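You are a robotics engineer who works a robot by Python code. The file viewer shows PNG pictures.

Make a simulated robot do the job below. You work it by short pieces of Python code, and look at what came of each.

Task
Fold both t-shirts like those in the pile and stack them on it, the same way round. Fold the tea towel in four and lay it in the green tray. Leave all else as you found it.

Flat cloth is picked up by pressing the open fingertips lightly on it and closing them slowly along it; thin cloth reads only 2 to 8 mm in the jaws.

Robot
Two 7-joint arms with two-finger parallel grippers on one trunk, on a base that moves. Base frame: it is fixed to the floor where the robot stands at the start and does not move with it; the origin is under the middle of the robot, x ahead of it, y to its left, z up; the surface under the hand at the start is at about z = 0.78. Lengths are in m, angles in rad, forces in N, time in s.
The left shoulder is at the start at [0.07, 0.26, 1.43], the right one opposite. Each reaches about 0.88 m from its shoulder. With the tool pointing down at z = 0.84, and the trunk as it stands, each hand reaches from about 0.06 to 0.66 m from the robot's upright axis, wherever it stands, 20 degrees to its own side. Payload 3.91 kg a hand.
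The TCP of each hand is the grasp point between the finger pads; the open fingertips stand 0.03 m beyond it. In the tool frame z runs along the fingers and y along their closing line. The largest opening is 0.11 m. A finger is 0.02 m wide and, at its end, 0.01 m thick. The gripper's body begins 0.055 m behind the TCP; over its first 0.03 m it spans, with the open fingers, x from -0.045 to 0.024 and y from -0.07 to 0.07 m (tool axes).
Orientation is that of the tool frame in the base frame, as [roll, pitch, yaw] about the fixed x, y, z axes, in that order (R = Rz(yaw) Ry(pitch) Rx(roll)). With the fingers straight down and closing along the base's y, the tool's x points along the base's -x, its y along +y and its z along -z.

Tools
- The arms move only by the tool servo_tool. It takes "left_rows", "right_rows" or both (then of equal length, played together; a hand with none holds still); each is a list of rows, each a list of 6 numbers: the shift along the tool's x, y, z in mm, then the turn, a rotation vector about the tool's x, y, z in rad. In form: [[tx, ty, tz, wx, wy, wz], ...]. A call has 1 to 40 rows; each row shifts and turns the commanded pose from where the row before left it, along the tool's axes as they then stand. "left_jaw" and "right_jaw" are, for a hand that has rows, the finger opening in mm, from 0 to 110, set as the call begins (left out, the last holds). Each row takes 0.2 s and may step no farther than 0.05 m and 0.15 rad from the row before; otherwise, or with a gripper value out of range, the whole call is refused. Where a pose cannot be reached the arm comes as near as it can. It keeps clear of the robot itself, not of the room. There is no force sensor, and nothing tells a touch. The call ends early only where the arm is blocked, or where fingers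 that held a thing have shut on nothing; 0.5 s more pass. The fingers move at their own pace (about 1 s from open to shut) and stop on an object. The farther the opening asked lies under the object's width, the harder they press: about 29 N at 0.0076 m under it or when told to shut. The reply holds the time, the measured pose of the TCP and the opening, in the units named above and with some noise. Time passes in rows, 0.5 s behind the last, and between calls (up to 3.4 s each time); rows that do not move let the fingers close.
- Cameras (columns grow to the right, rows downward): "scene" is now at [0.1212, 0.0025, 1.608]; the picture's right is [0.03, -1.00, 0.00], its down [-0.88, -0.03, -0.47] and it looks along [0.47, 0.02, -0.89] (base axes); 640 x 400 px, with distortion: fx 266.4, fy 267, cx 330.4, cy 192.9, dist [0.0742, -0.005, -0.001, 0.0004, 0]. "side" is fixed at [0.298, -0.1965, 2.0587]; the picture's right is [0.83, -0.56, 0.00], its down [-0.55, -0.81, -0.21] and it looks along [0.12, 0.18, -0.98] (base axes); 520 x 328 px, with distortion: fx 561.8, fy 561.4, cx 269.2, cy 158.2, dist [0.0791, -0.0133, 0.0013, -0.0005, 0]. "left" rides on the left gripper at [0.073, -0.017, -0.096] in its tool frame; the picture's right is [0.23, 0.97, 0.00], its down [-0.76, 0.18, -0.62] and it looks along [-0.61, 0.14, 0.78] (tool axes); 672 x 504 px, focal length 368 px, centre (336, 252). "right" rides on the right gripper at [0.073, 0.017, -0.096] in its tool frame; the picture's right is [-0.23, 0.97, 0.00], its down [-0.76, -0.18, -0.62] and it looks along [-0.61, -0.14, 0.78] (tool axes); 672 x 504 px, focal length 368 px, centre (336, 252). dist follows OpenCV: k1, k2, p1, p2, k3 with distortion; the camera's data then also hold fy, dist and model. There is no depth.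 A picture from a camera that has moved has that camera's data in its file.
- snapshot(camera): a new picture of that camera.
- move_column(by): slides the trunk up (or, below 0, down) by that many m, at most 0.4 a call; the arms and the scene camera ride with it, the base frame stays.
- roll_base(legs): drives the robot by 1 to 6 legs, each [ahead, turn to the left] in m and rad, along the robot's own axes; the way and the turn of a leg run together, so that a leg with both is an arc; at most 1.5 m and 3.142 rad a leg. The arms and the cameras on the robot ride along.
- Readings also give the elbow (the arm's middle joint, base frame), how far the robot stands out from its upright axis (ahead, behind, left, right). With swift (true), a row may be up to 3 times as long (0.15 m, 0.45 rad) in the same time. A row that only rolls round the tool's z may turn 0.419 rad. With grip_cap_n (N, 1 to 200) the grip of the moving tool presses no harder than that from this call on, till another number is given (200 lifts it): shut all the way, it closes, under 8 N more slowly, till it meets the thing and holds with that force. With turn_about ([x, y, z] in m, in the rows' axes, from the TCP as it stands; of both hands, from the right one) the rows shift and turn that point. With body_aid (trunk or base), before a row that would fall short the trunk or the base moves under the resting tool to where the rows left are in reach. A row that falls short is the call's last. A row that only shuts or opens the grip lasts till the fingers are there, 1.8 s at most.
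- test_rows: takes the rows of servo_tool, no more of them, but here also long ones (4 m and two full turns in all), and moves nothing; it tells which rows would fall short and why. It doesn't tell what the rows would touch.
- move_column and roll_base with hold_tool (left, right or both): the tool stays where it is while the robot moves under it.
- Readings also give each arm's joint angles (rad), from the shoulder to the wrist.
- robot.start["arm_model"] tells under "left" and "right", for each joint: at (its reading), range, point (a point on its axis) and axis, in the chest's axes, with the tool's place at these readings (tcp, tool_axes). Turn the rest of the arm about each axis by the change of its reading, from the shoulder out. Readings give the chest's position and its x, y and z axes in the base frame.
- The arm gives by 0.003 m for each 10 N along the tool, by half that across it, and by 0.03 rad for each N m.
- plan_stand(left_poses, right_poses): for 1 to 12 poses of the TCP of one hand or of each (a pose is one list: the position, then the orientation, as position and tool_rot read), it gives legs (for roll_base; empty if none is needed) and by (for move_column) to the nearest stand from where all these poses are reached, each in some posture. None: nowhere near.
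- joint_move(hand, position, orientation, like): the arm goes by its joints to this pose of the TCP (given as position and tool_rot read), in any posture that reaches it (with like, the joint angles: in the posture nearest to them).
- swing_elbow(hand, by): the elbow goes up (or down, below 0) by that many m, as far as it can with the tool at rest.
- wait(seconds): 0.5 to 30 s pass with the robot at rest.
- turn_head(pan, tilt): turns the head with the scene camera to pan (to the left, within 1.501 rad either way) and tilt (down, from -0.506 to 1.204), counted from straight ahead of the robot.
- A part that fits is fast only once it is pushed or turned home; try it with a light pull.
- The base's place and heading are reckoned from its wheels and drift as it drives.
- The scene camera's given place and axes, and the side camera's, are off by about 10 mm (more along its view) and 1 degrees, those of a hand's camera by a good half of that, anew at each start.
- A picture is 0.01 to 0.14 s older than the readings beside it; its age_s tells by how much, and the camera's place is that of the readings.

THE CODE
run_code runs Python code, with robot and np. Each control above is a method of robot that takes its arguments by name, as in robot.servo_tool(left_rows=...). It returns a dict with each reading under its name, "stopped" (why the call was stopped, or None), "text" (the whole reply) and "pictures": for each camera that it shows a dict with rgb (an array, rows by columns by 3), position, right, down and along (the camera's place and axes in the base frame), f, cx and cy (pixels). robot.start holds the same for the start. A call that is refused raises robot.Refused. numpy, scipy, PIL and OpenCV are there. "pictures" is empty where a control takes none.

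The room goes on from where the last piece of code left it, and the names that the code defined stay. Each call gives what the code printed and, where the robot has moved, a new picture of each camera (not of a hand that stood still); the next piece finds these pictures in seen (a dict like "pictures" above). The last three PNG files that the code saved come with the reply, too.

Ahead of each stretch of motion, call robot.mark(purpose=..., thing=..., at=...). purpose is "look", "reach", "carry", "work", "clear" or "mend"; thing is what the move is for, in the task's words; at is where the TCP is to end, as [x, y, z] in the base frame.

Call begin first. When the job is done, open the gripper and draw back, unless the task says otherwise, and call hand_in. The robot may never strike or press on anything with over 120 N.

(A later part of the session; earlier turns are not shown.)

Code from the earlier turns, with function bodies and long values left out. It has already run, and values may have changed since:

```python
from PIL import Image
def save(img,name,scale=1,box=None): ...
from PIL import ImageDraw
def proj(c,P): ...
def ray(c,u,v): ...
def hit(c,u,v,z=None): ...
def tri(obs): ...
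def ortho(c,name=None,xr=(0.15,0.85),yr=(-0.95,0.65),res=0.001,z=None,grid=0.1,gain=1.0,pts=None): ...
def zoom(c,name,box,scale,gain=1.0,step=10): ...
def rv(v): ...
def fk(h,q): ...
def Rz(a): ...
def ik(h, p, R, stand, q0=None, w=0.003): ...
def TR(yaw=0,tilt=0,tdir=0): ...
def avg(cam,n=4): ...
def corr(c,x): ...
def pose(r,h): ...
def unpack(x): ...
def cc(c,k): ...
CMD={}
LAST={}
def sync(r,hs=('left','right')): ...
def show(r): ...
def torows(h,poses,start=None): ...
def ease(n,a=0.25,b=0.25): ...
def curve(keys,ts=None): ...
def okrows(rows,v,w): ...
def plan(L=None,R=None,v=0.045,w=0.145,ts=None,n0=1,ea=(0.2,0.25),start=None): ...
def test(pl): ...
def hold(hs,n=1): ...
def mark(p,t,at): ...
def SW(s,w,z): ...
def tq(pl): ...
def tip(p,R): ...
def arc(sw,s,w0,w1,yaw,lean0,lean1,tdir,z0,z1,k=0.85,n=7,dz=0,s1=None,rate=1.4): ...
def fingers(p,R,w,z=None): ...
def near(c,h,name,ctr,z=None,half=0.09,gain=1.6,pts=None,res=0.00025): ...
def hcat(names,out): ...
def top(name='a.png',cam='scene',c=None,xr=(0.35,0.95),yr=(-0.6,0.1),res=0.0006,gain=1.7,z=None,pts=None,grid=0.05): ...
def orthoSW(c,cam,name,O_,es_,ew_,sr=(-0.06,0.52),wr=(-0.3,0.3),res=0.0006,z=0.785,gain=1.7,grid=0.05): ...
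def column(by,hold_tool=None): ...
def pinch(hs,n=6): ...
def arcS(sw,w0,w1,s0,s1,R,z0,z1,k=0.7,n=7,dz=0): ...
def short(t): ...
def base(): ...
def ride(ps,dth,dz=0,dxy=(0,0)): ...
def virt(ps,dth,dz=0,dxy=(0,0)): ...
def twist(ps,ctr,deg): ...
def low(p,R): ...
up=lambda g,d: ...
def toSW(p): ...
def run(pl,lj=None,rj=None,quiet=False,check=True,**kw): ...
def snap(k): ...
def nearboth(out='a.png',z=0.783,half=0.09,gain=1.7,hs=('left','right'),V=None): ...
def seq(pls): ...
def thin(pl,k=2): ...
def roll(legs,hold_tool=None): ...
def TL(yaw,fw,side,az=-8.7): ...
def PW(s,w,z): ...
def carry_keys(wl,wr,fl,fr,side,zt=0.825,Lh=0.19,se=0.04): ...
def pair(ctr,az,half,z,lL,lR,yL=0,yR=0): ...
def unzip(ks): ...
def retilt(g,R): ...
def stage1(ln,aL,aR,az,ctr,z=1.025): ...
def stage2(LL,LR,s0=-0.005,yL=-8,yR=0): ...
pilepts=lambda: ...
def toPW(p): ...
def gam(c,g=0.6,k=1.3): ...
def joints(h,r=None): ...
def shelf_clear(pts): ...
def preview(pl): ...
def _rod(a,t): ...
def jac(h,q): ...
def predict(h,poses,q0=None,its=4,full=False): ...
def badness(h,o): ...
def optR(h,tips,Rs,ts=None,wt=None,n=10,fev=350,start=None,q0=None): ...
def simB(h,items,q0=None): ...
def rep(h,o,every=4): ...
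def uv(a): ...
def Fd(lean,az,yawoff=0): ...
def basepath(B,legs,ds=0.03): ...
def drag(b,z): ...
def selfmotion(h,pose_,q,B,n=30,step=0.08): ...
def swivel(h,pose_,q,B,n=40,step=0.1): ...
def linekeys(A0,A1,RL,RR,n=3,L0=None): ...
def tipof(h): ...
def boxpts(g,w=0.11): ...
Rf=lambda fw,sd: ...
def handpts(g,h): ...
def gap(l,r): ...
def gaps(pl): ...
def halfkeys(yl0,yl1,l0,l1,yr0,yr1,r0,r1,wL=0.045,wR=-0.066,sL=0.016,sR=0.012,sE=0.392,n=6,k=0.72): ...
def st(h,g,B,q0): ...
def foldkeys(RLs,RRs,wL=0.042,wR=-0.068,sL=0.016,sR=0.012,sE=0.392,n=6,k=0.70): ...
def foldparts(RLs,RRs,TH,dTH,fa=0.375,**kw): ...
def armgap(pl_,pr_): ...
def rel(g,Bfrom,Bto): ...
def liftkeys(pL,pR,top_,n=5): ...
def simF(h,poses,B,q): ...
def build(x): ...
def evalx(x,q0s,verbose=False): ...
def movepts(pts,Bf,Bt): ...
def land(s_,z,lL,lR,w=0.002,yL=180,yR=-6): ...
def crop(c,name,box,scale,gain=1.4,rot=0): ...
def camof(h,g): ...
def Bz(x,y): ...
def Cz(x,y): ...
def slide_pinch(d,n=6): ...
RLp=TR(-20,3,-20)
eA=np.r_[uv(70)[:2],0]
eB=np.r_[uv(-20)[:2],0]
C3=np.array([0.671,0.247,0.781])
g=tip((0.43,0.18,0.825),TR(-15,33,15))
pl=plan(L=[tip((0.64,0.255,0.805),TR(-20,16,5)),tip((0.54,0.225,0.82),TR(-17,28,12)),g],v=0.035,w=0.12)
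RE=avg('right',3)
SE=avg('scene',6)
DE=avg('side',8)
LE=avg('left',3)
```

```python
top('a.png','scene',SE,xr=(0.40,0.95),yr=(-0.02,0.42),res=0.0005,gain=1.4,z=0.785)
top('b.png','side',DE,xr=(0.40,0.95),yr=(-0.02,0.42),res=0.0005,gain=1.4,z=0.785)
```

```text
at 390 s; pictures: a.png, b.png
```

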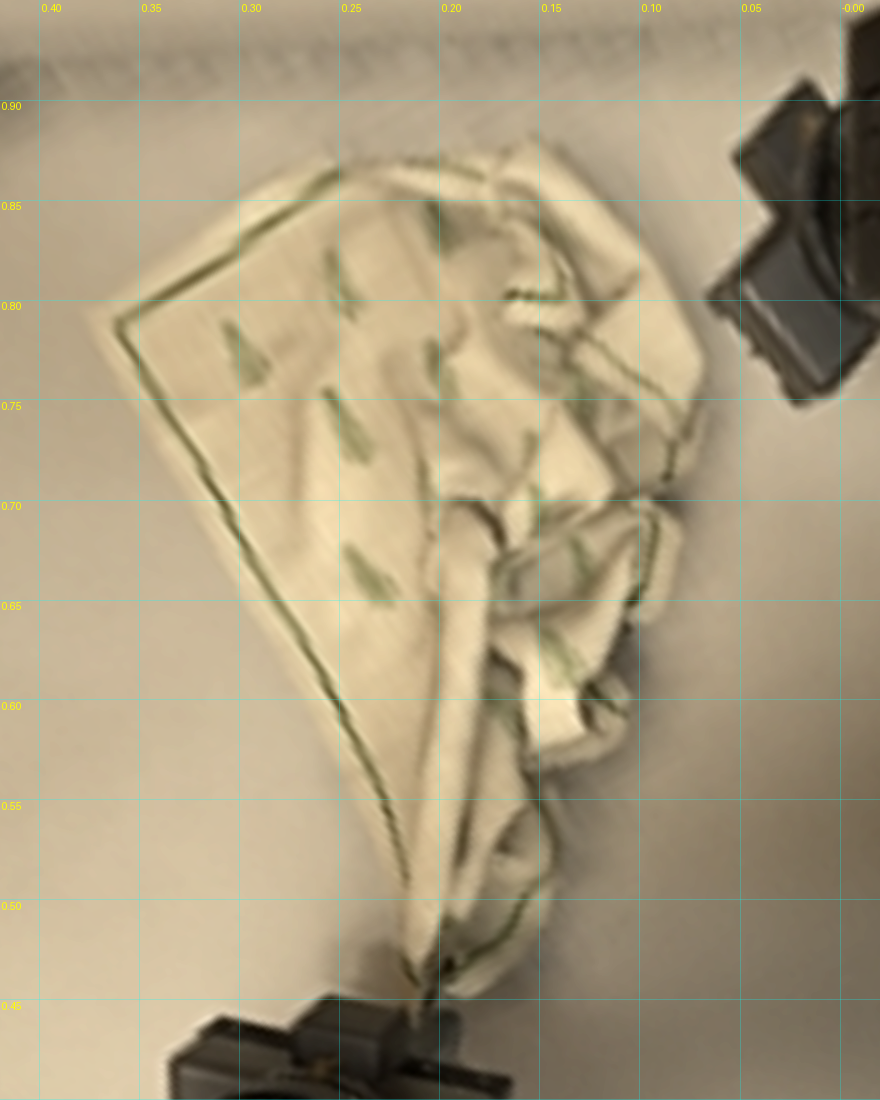

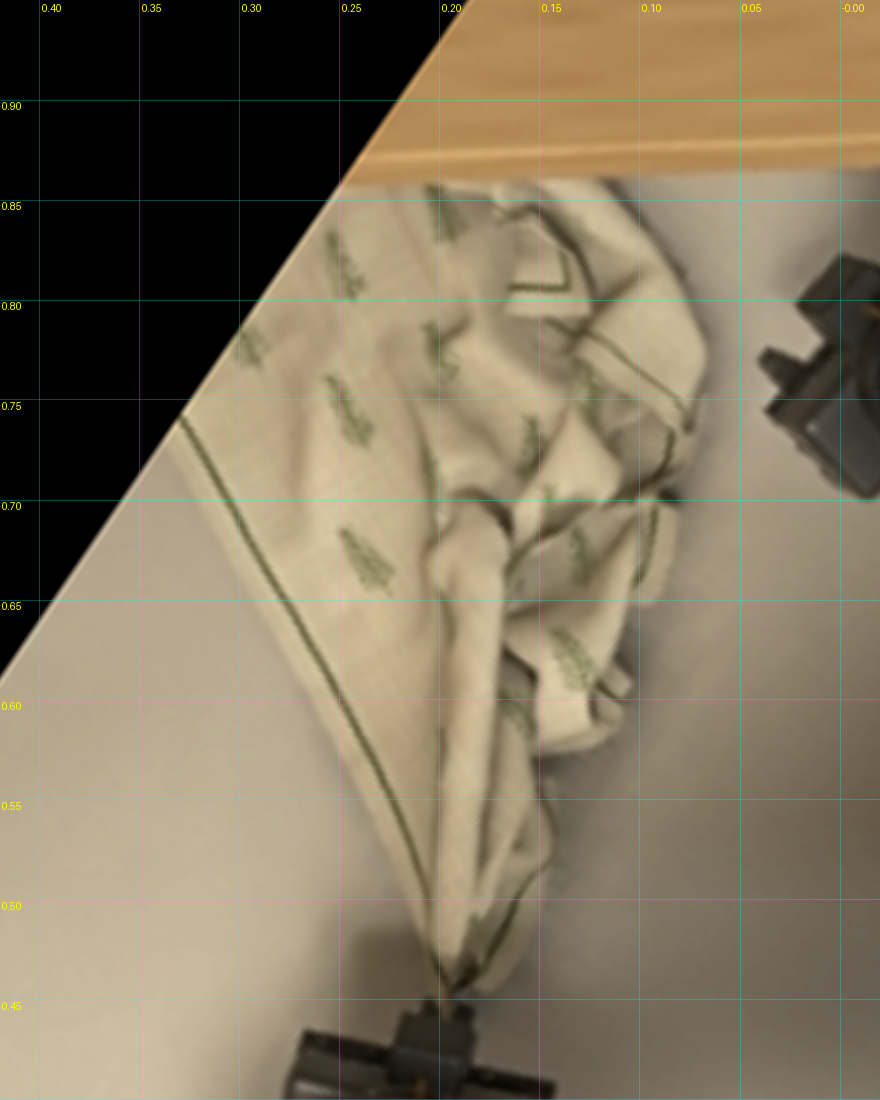

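```python
POI=np.array([[0.5,0.145,0.785],[0.56,0.15,0.785],[0.60,0.105,0.785],[0.65,0.095,0.785],[0.70,0.085,0.785]])
gR=tip((0.60,0.02,0.87),TR(75,28,70))
print(np.round(proj(camof('right',gR),POI)).tolist())
pl=plan(R=[gR],v=0.035); preview(pl); print(gap(CMD['left'],gR))
mark('reach','tea towel',gR[0])
run(pl)
RE=avg('right',5); crop(RE,'a.png',(120,0,600,300),2.7,1.3)
```

```text
[[548.0, 131.0], [457.0, 165.0], [385.0, 150.0], [314.0, 167.0], [249.0, 182.0]]
  right q [ 0.25 -0.21 -0.29  1.67 -1.14 -1.49  0.62] elbow [ 0.43 -0.3   0.98] clear shelf/rack/table [0.164 0.439 0.138] q6 min -1.49
0.14385021183168575
t 393.1 stopped None base [0.1804, -0.2387, 0.472] chest z 1.3269
  left [0.4142 0.176  0.8504] w 0.0032 err [-0.   0.2  0.2] [ 0.003  0.006 -0.001] elbow [0.023, 0.184, 0.998] q [-0.15  0.54 -0.25  2.13 -0.76 -1.11  0.57]
  right [0.5952 0.0062 0.8964] w 0.0401 err [ 0.  -0.6 -0.1] [-0.002 -0.002 -0.004] elbow [0.648, -0.335, 1.097] q [ 0.89  0.18 -1.3   1.67 -1.18 -0.9   1.78]
at 393 s; pictures: scene, right, side, a.png
```

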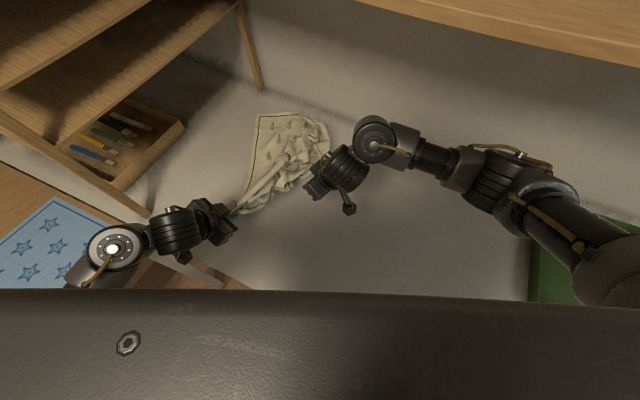

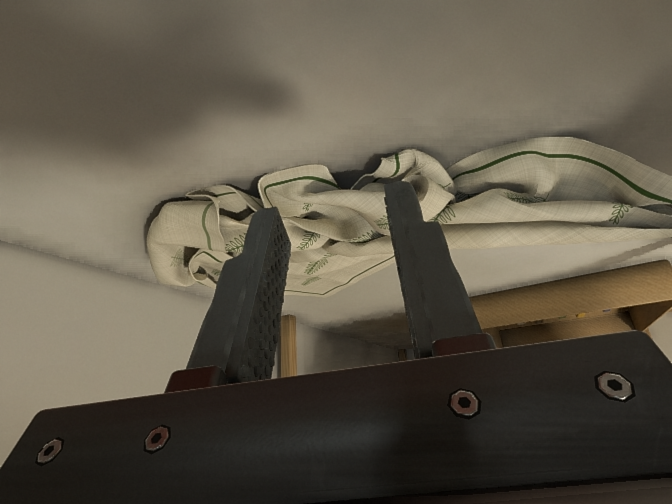

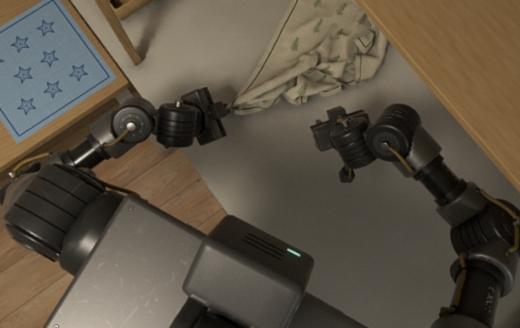

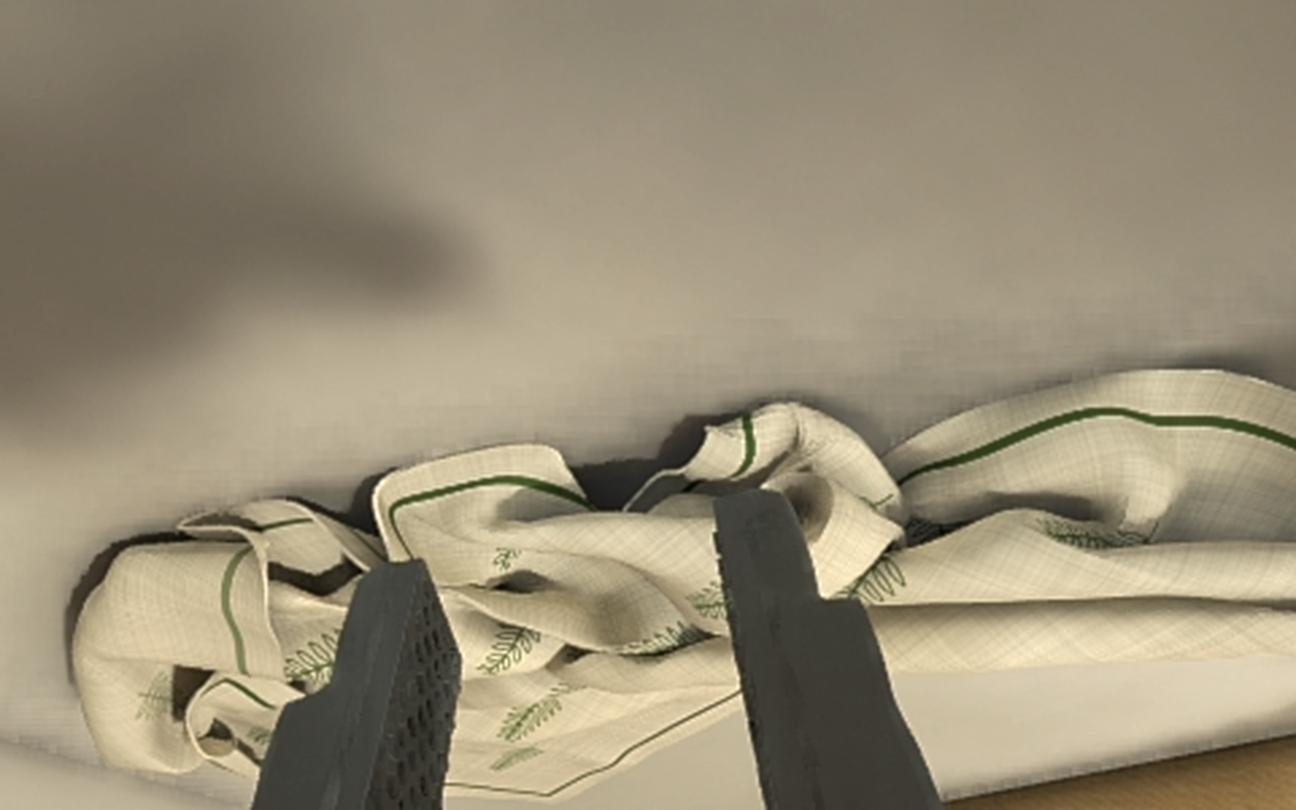

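```python
RE=avg('right',16); crop(RE,'a.png',(335,135,475,205),9.5,1.7)
img=RE['rgb'][135:205,335:475].astype(float)/255; Image.fromarray((np.clip(img*1.3,0,1)**0.45*255).astype(np.uint8)).resize((1330,665),Image.LANCZOS).save('b.png')
LE=avg('left',10); crop(LE,'c.png',(230,185,310,335),7,1.5)
```

```text
at 393 s; pictures: a.png, b.png, c.png
```

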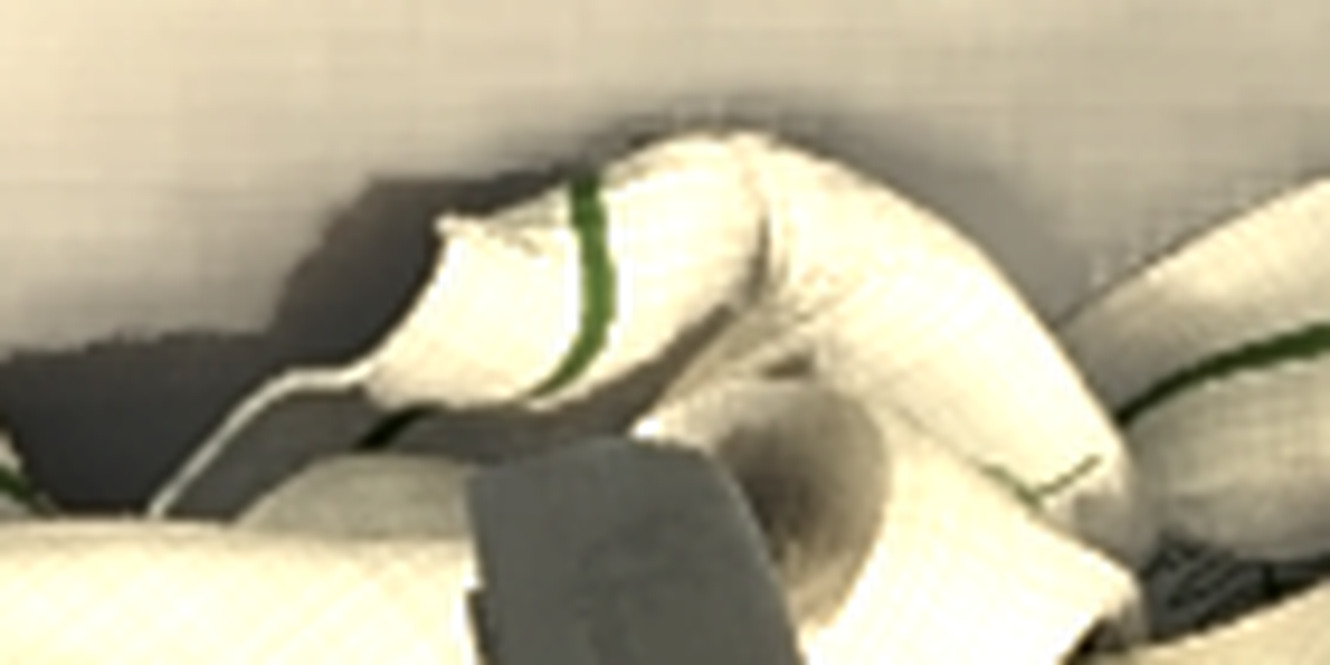

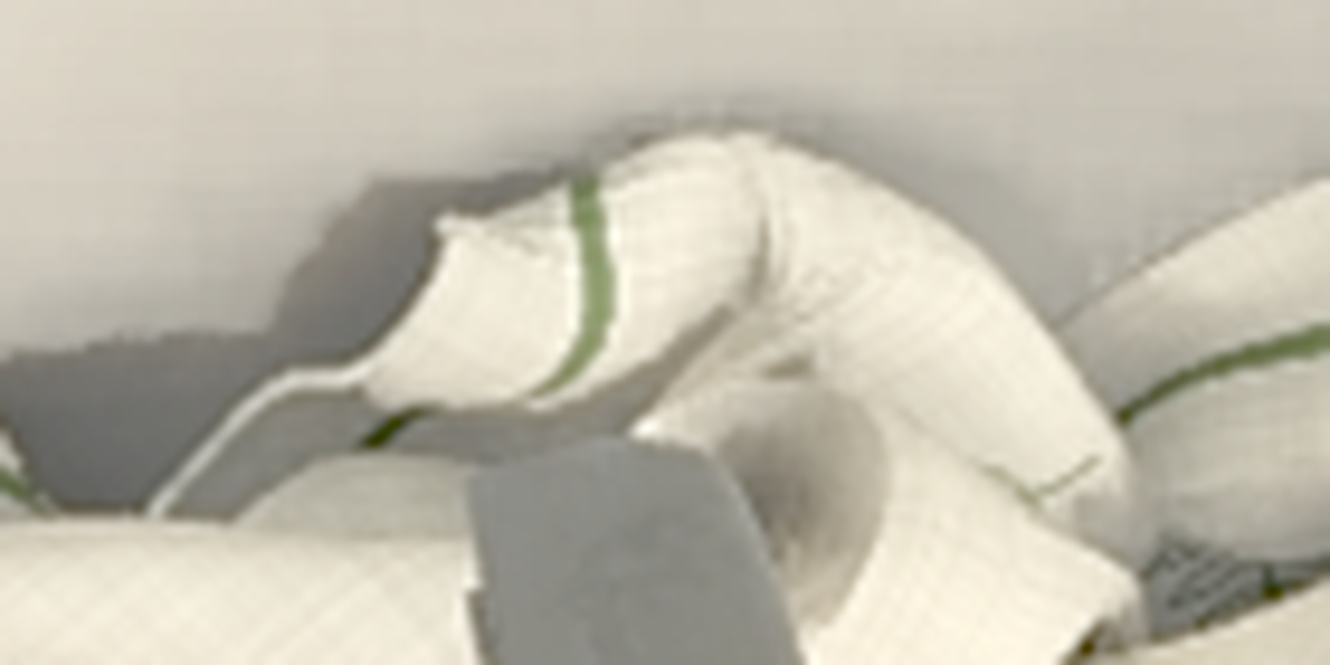

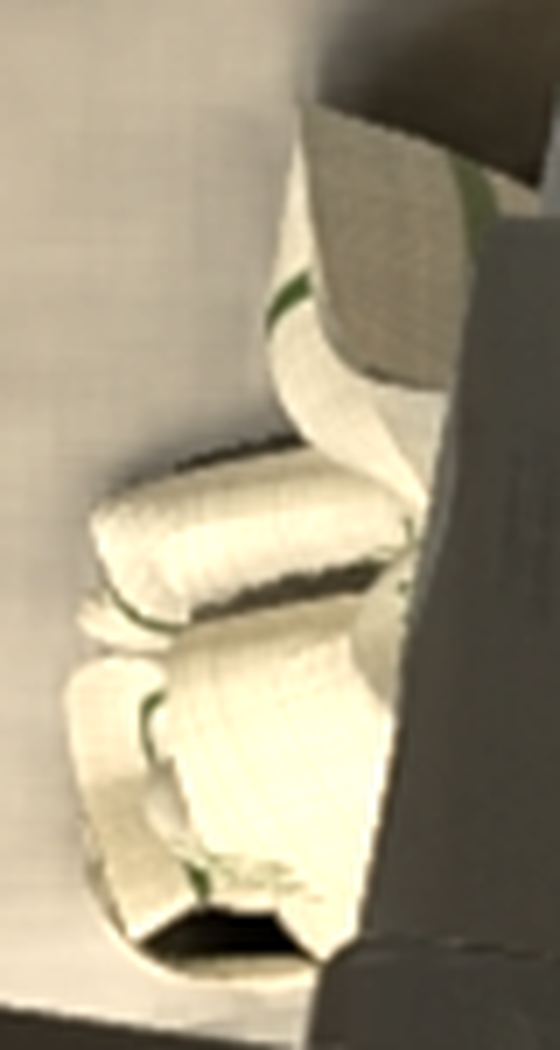

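```python
Bc=(*base(),LAST['chest position'][2])
o=swivel('right',CMD['right'],LAST['right_joint angles'],Bc,n=16); rep('right',o,3)
ks=[tip((0.45,0.17,0.90),TR(-15,48,15)),tip((0.50,0.15,1.00),TR(-12,64,15)),tip((0.53,0.14,1.05),TR(-10,70,15))]
pl=plan(L=ks,v=0.04); o=predict('left',pl['left']); rep('left',o,2); print(short(tq(pl))[:200])
```

```text
r 0 [ 0.89  0.19 -1.3   1.67 -1.17 -0.89  1.76] elb [ 0.65 -0.34  1.1 ] wr [ 0.56 -0.08  1.06] clr [0.09 0.44 0.23] e 0
   r 3 [ 0.77  0.15 -1.1   1.65 -1.27 -0.98  1.65] elb [ 0.62 -0.34  1.06] wr [ 0.56 -0.08  1.06] clr [0.11 0.44 0.22] e 0
   r 6 [ 0.65  0.1  -0.9   1.64 -1.35 -1.08  1.53] elb [ 0.58 -0.34  1.04] wr [ 0.56 -0.08  1.06] clr [0.14 0.44 0.2 ] e 0
   r 9 [ 0.54  0.03 -0.71  1.62 -1.43 -1.19  1.39] elb [ 0.55 -0.33  1.01] wr [ 0.56 -0.08  1.06] clr [0.15 0.44 0.17] e 0
   r 12 [ 0.45 -0.06 -0.52  1.61 -1.47 -1.3   1.24] elb [ 0.51 -0.32  1.  ] wr [ 0.56 -0.08  1.06] clr [0.17 0.44 0.16] e 0
   r 15 [ 0.36 -0.15 -0.37  1.62 -1.44 -1.4   1.04] elb [ 0.47 -0.3   0.99] wr [ 0.56 -0.08  1.06] clr [0.18 0.44 0.15] e 0
   l 0 [-0.18  0.54 -0.24  2.16 -0.68 -1.1   0.5 ] elb [0.01 0.18 1.  ] wr [0.31 0.15 1.01] clr [0.36 0.16 0.16] e 0.002
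   l 2 [-0.3   0.45 -0.18  2.29 -0.35 -1.05  0.12] elb [-0.01  0.13  0.99] wr [0.29 0.13 1.04] clr [0.35 0.2  0.15] e 0.0
   l 4 [-0.31  0.29 -0.14  2.4  -0.22 -1.02 -0.1 ] elb [0.01 0.08 0.97] wr [0.3  0.11 1.08] clr [0.33 0.23 0.13] e 0.001
   l 6 [-0.24  0.11 -0.12  2.46 -0.17 -1.03 -0.26] elb [0.06 0.03 0.95] wr [0.32 0.09 1.11] clr [0.29 0.26 0.11] e 0.0
   l 8 [-0.2   0.03 -0.12  2.47 -0.16 -1.05 -0.32] elb [0.09 0.01 0.95] wr [0.33 0.09 1.13] clr [0.27 0.26 0.11] e 0.0
every row is in reach
at 393 s; pictures: scene, side
```

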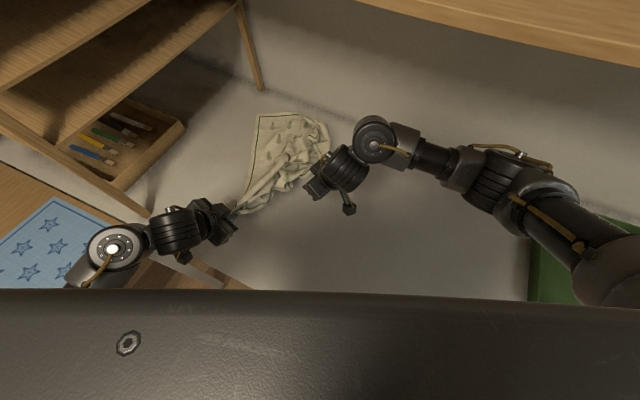

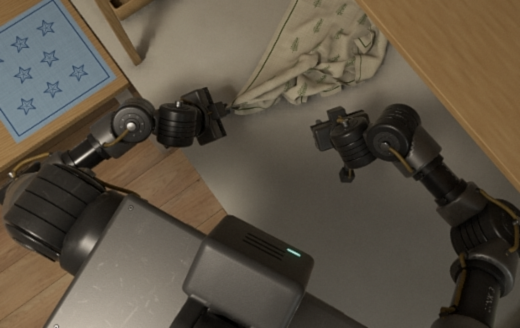

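```python
ks=[tip((0.46,0.17,0.90),TR(-15,48,15)),tip((0.52,0.155,1.00),TR(-12,62,15)),tip((0.57,0.145,1.06),TR(-10,68,15))]
gR=tip((0.585,-0.01,0.85),TR(82,44,82))
pl=plan(L=ks,R=[gR],v=0.04); preview(pl); print(short(tq(pl))[:200],gaps(pl).min())
mark('work','tea towel',ks[-1][0])
run(pl)
DE=avg('side',3); crop(DE,'a.png',(170,0,410,150),5,1.3)
```

```text
left q [-0.06 -0.05 -0.13  2.4  -0.16 -1.16 -0.38] elbow [0.15 0.01 0.95] clear shelf/rack/table [0.228 0.16  0.107] q6 min -1.16
  right q [ 0.71  0.45 -1.4   1.84 -0.43 -0.75  1.11] elbow [ 0.64 -0.45  1.06] clear shelf/rack/table [0.089 0.442 0.173] q6 min -0.89
every row is in reach 0.108
t 396.3 stopped None base [0.1804, -0.2387, 0.472] chest z 1.3269
  left [0.5425 0.1382 1.071 ] w 0.0032 err [-0.6  0.4 -0.2] [0.002 0.004 0.003] elbow [0.147, 0.005, 0.948] q [-0.06 -0.06 -0.12  2.4  -0.16 -1.17 -0.4 ]
  right [ 0.5824 -0.0307  0.8718] w 0.0401 err [ 0.3 -0.1  0.2] [-0.002 -0.     0.001] elbow [0.635, -0.454, 1.062] q [ 0.71  0.45 -1.4   1.84 -0.44 -0.74  1.11]
at 396 s; pictures: scene, right, left, side, a.png
```

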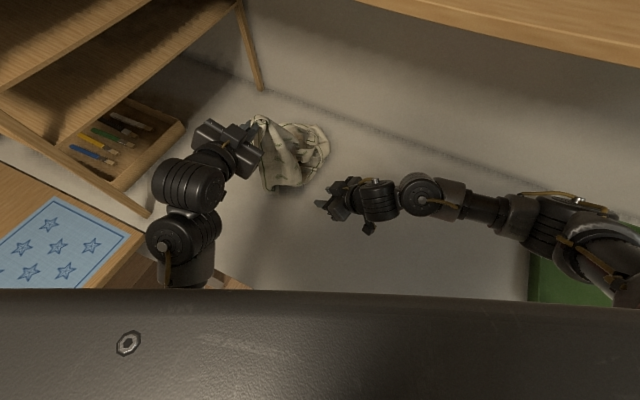

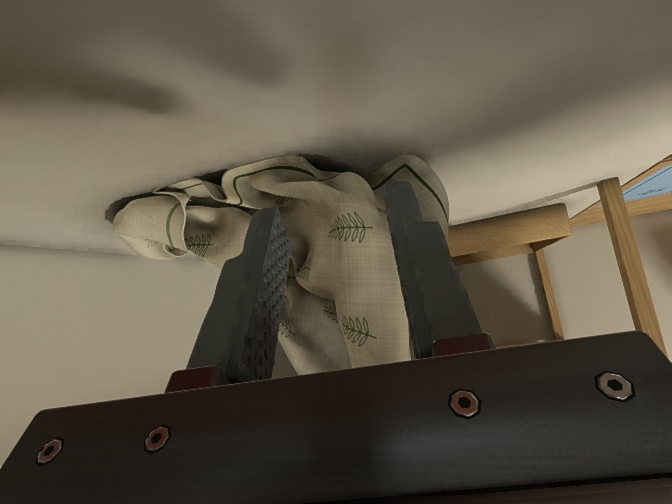

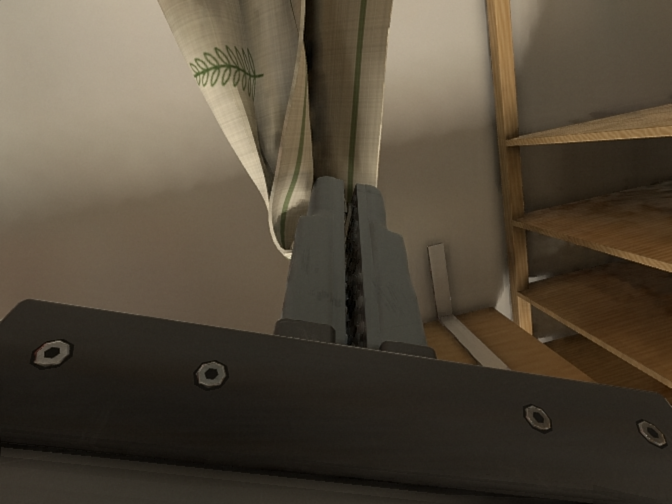

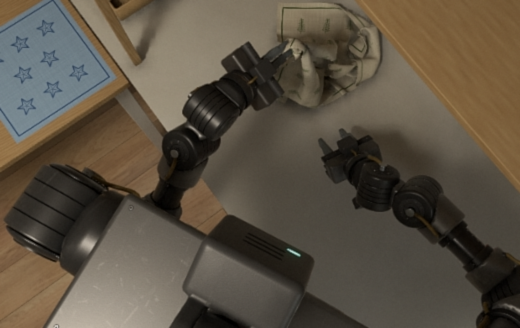

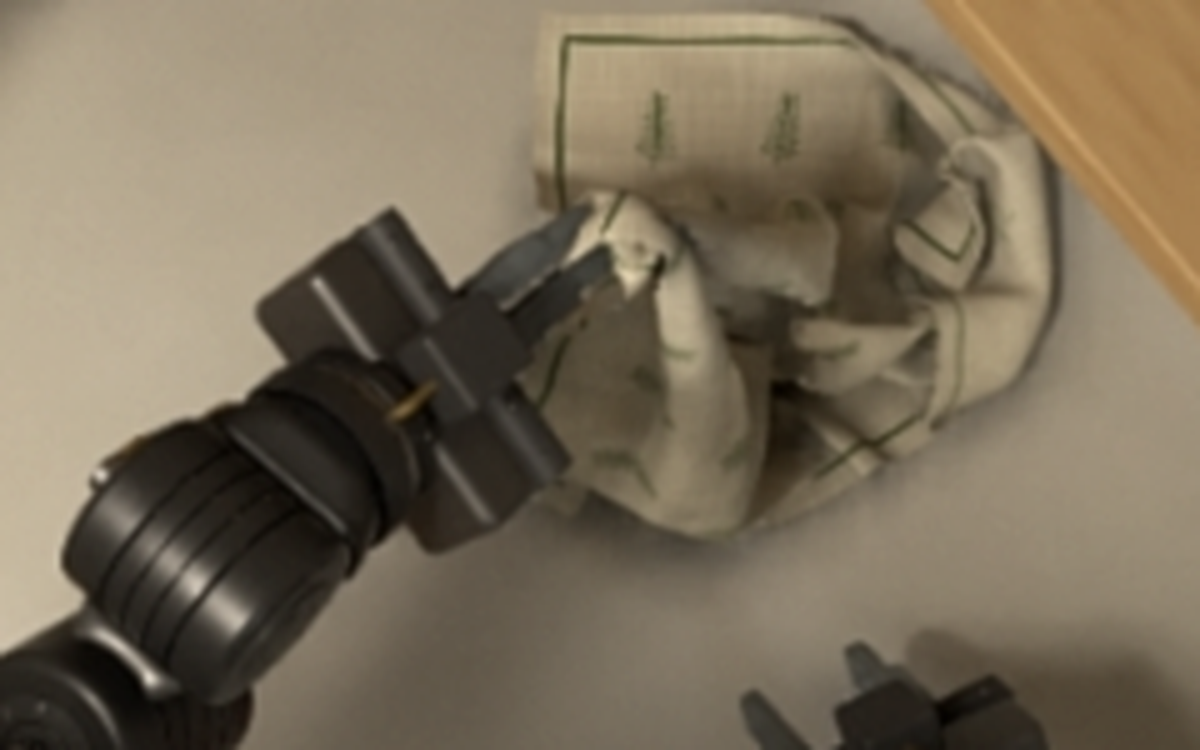

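```python
RE=avg('right',6); SE=avg('scene',6); DE=avg('side',5)
zoom(RE,'a.png',(280,135,480,275),6.5,1.3,20)
zoom(SE,'b.png',(240,105,340,205),9,1.3,10)
cR=cc(RE,'right')
for z in(0.783,0.79,0.80):
    p=hit(cR,408,154,z); print(np.round(p,3),np.round(proj(cc(SE,'scene'),p),1),np.round(proj(cc(DE,'side'),p),1))
```

```text
[0.558 0.126 0.783] [279.  194.4] [282.9 106.1]
[0.557 0.108 0.79 ] [283.6 196.1] [287.2 111.6]
[0.556 0.081 0.8  ] [290.4 198.7] [293.4 119.5]
at 396 s; pictures: a.png, b.png
```

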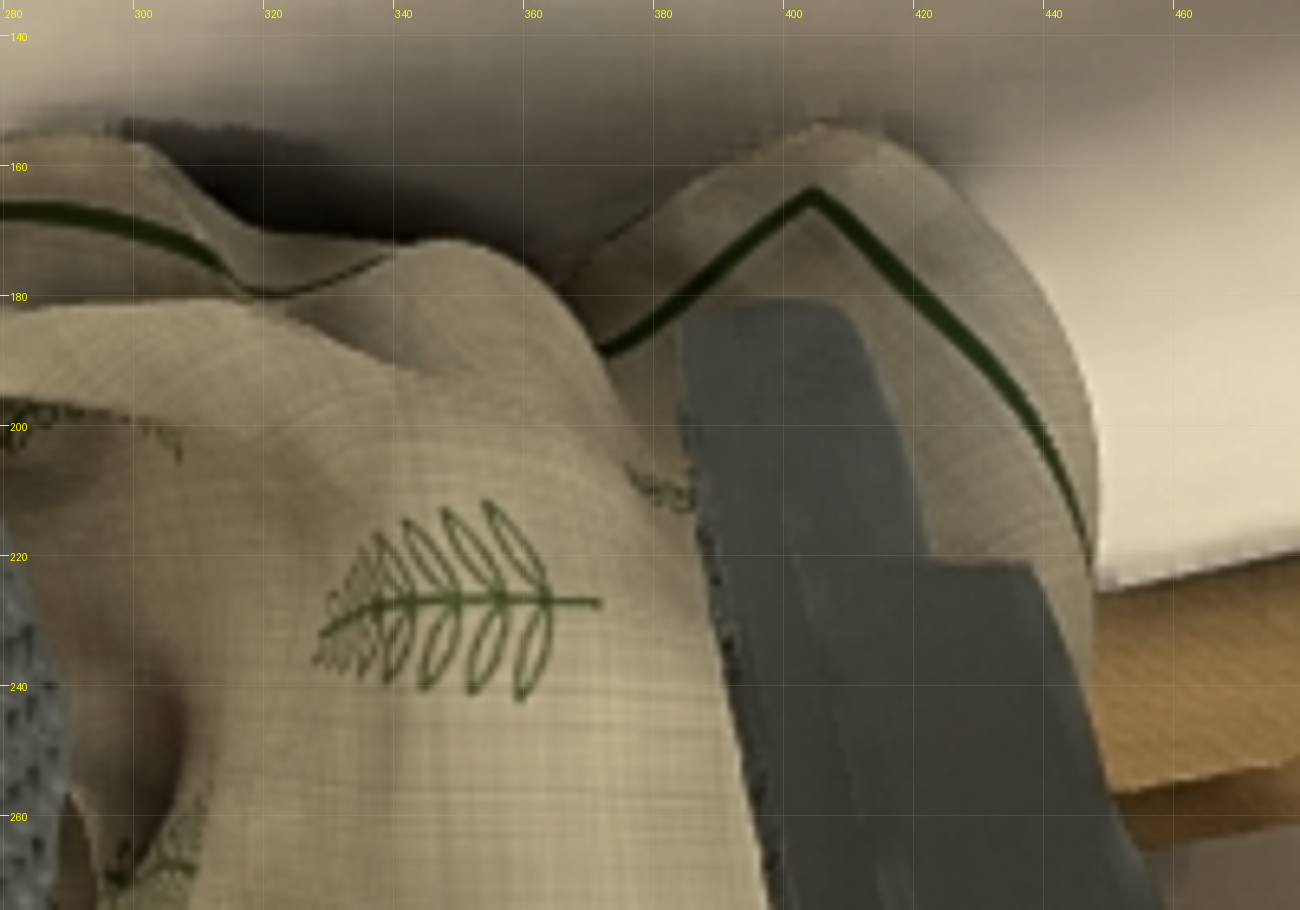

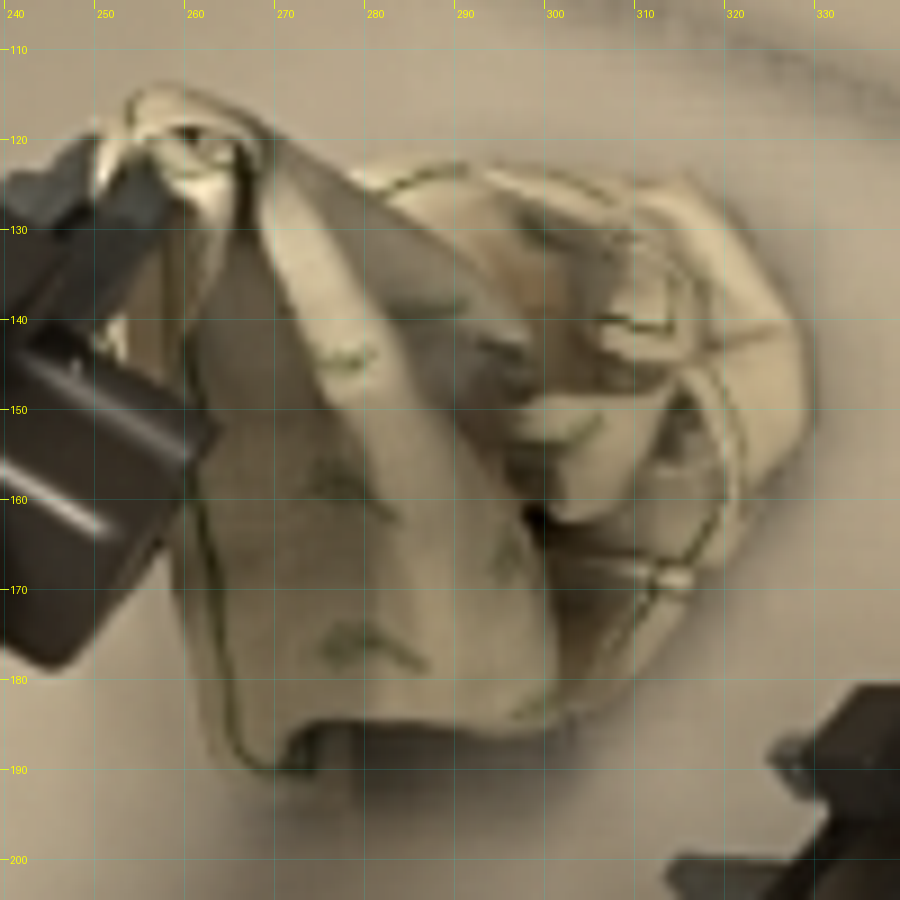

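```python
RRp=TR(84,34,84)
g=low((0.556,0.147,0.7808),RRp)
pre=(g[0]-np.array([0.003,0.04,-0.028]),TR(84,36,84))
pl=plan(R=[pre],v=0.03,w=0.1); preview(pl); print(gap(CMD['left'],pre),gap(CMD['left'],g))
mark('reach','tea towel',g[0])
run(pl,rj=56,grip_cap_n=200)
RF=avg('right',5)
P_=proj(cc(RF,'right'),np.array(fingers(*g,0.056)))
im=Image.fromarray(np.clip(RF['rgb']*1.4,0,255).astype(np.uint8)).crop((160,80,540,340)).resize((1330,910),Image.LANCZOS); D_=ImageDraw.Draw(im)
for u,v in P_: x,y=(u-160)*3.5,(v-80)*3.5; D_.ellipse((x-4,y-4,x+4,y+4),outline=(255,0,0))
im.save('a.png')
```

```text
right q [ 0.79  0.04 -1.4   1.35 -0.62 -0.72  1.17] elbow [ 0.6  -0.3   1.06] clear shelf/rack/table [0.111 0.374 0.158] q6 min -0.76
0.05715115581675881 0.034318186171368045
t 398.0 stopped None base [0.1804, -0.2387, 0.472] chest z 1.3272
  left [0.5427 0.1378 1.071 ] w 0.0032 err [-0.4 -0.  -0.2] [0.002 0.004 0.001] elbow [0.147, 0.005, 0.949] q [-0.06 -0.06 -0.12  2.4  -0.16 -1.16 -0.4 ]
  right [0.5521 0.0976 0.8392] w 0.0563 err [-0.  -1.  -0.1] [ 0.004 -0.002 -0.004] elbow [0.599, -0.3, 1.063] q [ 0.78  0.04 -1.4   1.36 -0.61 -0.73  1.17]
at 398 s; pictures: scene, right, side, a.png
```

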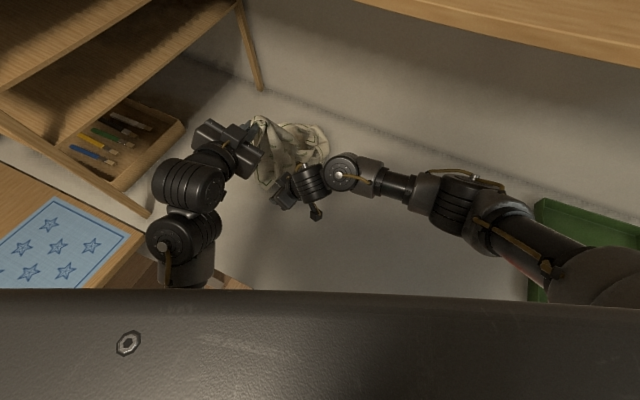

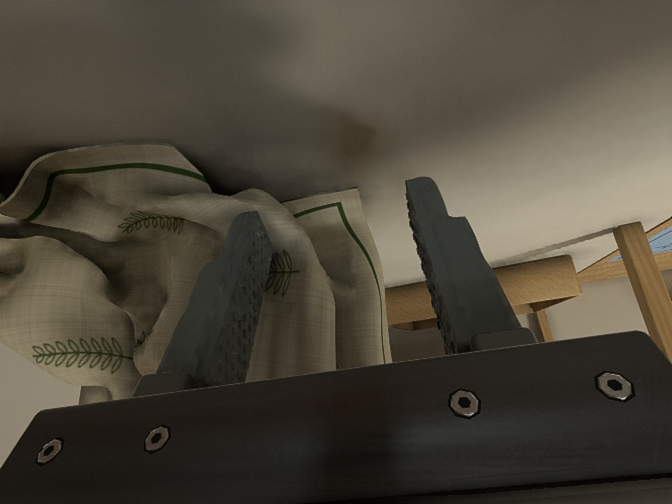

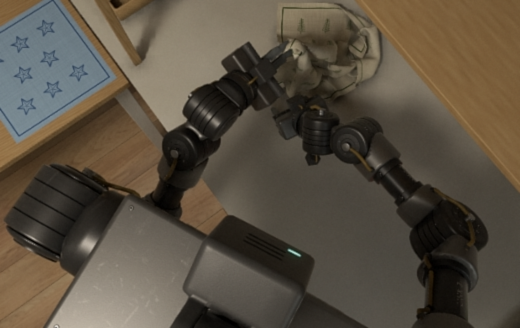

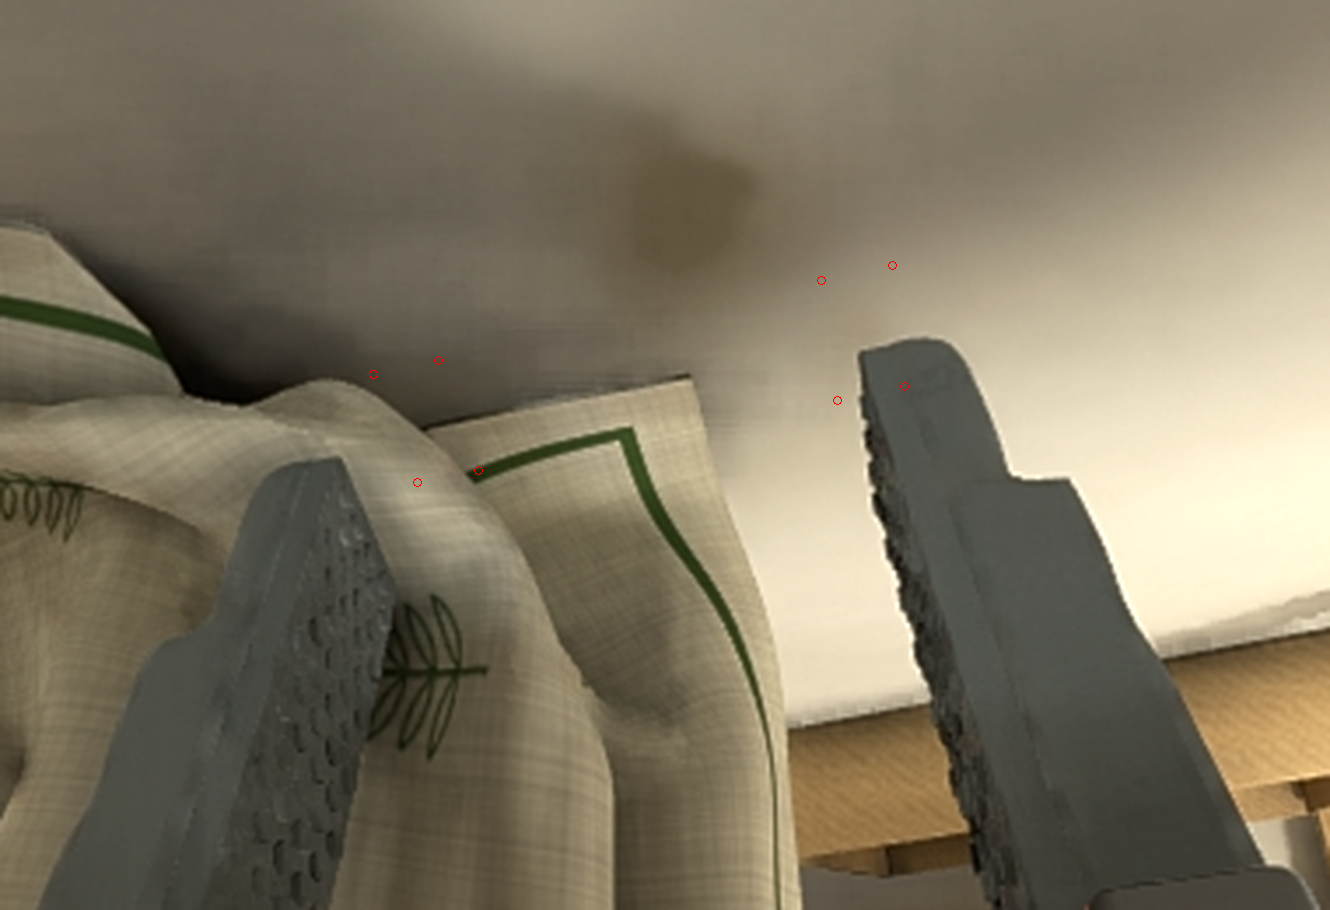

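```python
mark('carry','tea towel',[0.67,-0.07,1.07])
roll([[0,-0.45]])
DE=avg('side',3); crop(DE,'a.png',(250,20,520,220),4.5,1.3)
```

```text
t 400.5 stopped None base [0.1812, -0.2372, 0.01] chest z 1.3272
  left [ 0.673  -0.062   1.0711] w 0.0032 err [0. 0. 0.] [0. 0. 0.] elbow [0.262, 0.01, 0.948] q [-0.05 -0.02 -0.13  2.4  -0.17 -1.16 -0.34]
  right [ 0.6633 -0.1032  0.839 ] w 0.0563 err [0. 0. 0.] [0. 0. 0.] elbow [0.527, -0.48, 1.063] q [ 0.78  0.04 -1.4   1.36 -0.61 -0.73  1.16]
at 400 s; pictures: scene, right, left, side, a.png
```

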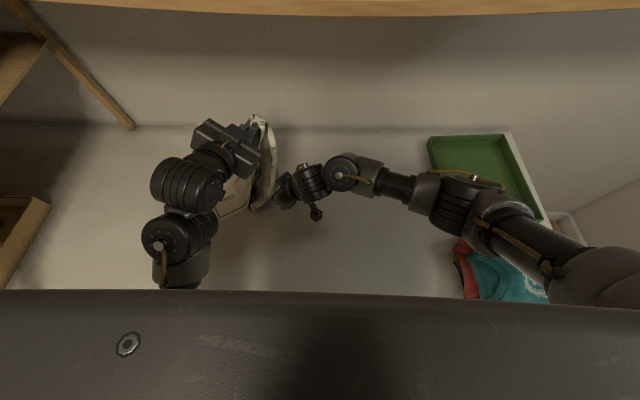

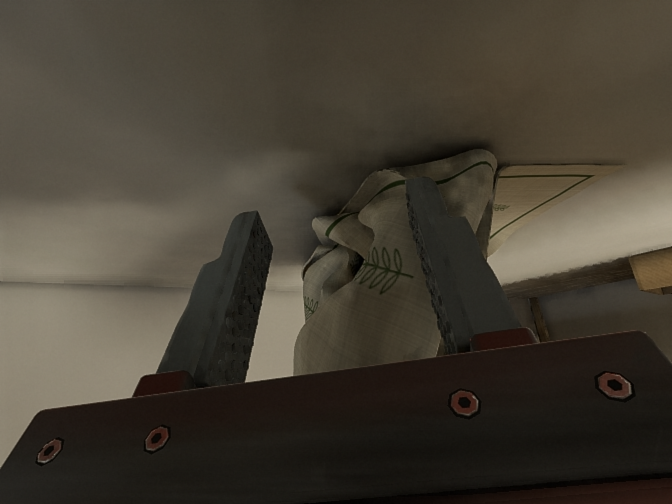

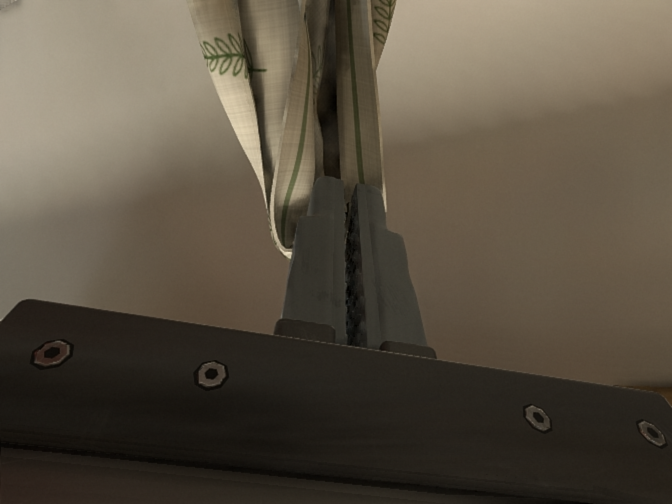

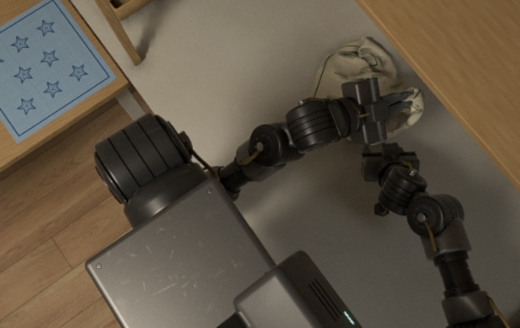

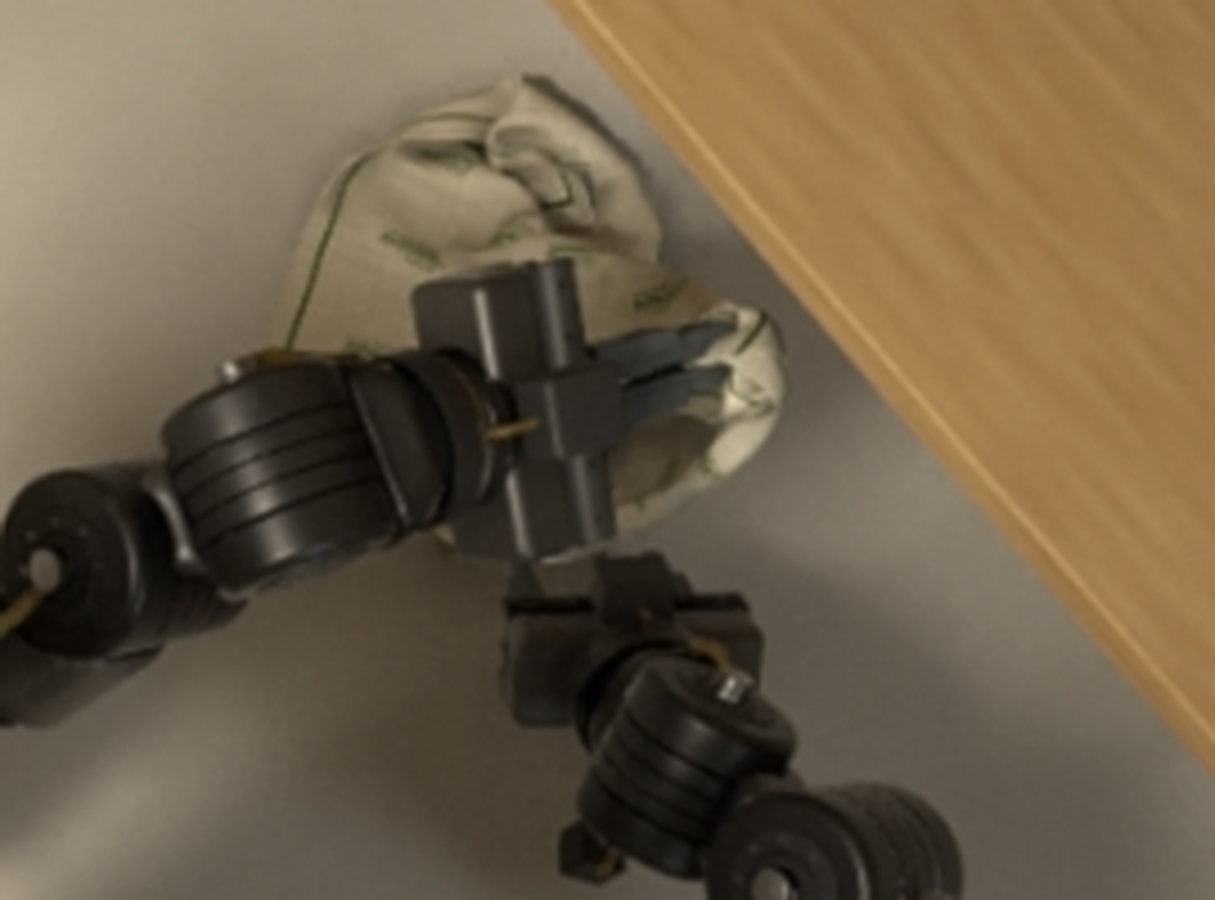

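```python
cR=cc(seen['right'],'right'); print(hit(cR,495,151,0.783),hit(cR,622,166,0.783))
mark('work','tea towel',CMD['left'][0]+[0,0,0.09])
column(0.09)
RE=avg('right',5); SE=avg('scene',5); DE=avg('side',3)
crop(RE,'a.png',(272,0,672,340),3,1.6); zoom(SE,'b.png',(200,105,320,235),7,1.4,10)
```

```text
[ 0.6287 -0.0134  0.783 ] [0.5864 0.076  0.783 ]
t 402.2 stopped None base [0.1812, -0.2372, 0.009] chest z 1.4171
  left [ 0.6736 -0.062   1.1604] w 0.0032 err [ 0.6  0.  -0.7] [0. 0. 0.] elbow [0.262, 0.009, 1.038] q [-0.05 -0.03 -0.12  2.4  -0.18 -1.16 -0.34]
  right [ 0.6636 -0.1031  0.9285] w 0.0563 err [ 0.3  0.1 -0.5] [-0.002  0.001 -0.   ] elbow [0.526, -0.48, 1.152] q [ 0.78  0.04 -1.4   1.36 -0.61 -0.73  1.16]
at 403 s; pictures: scene, right, left, side, a.png, b.png
```

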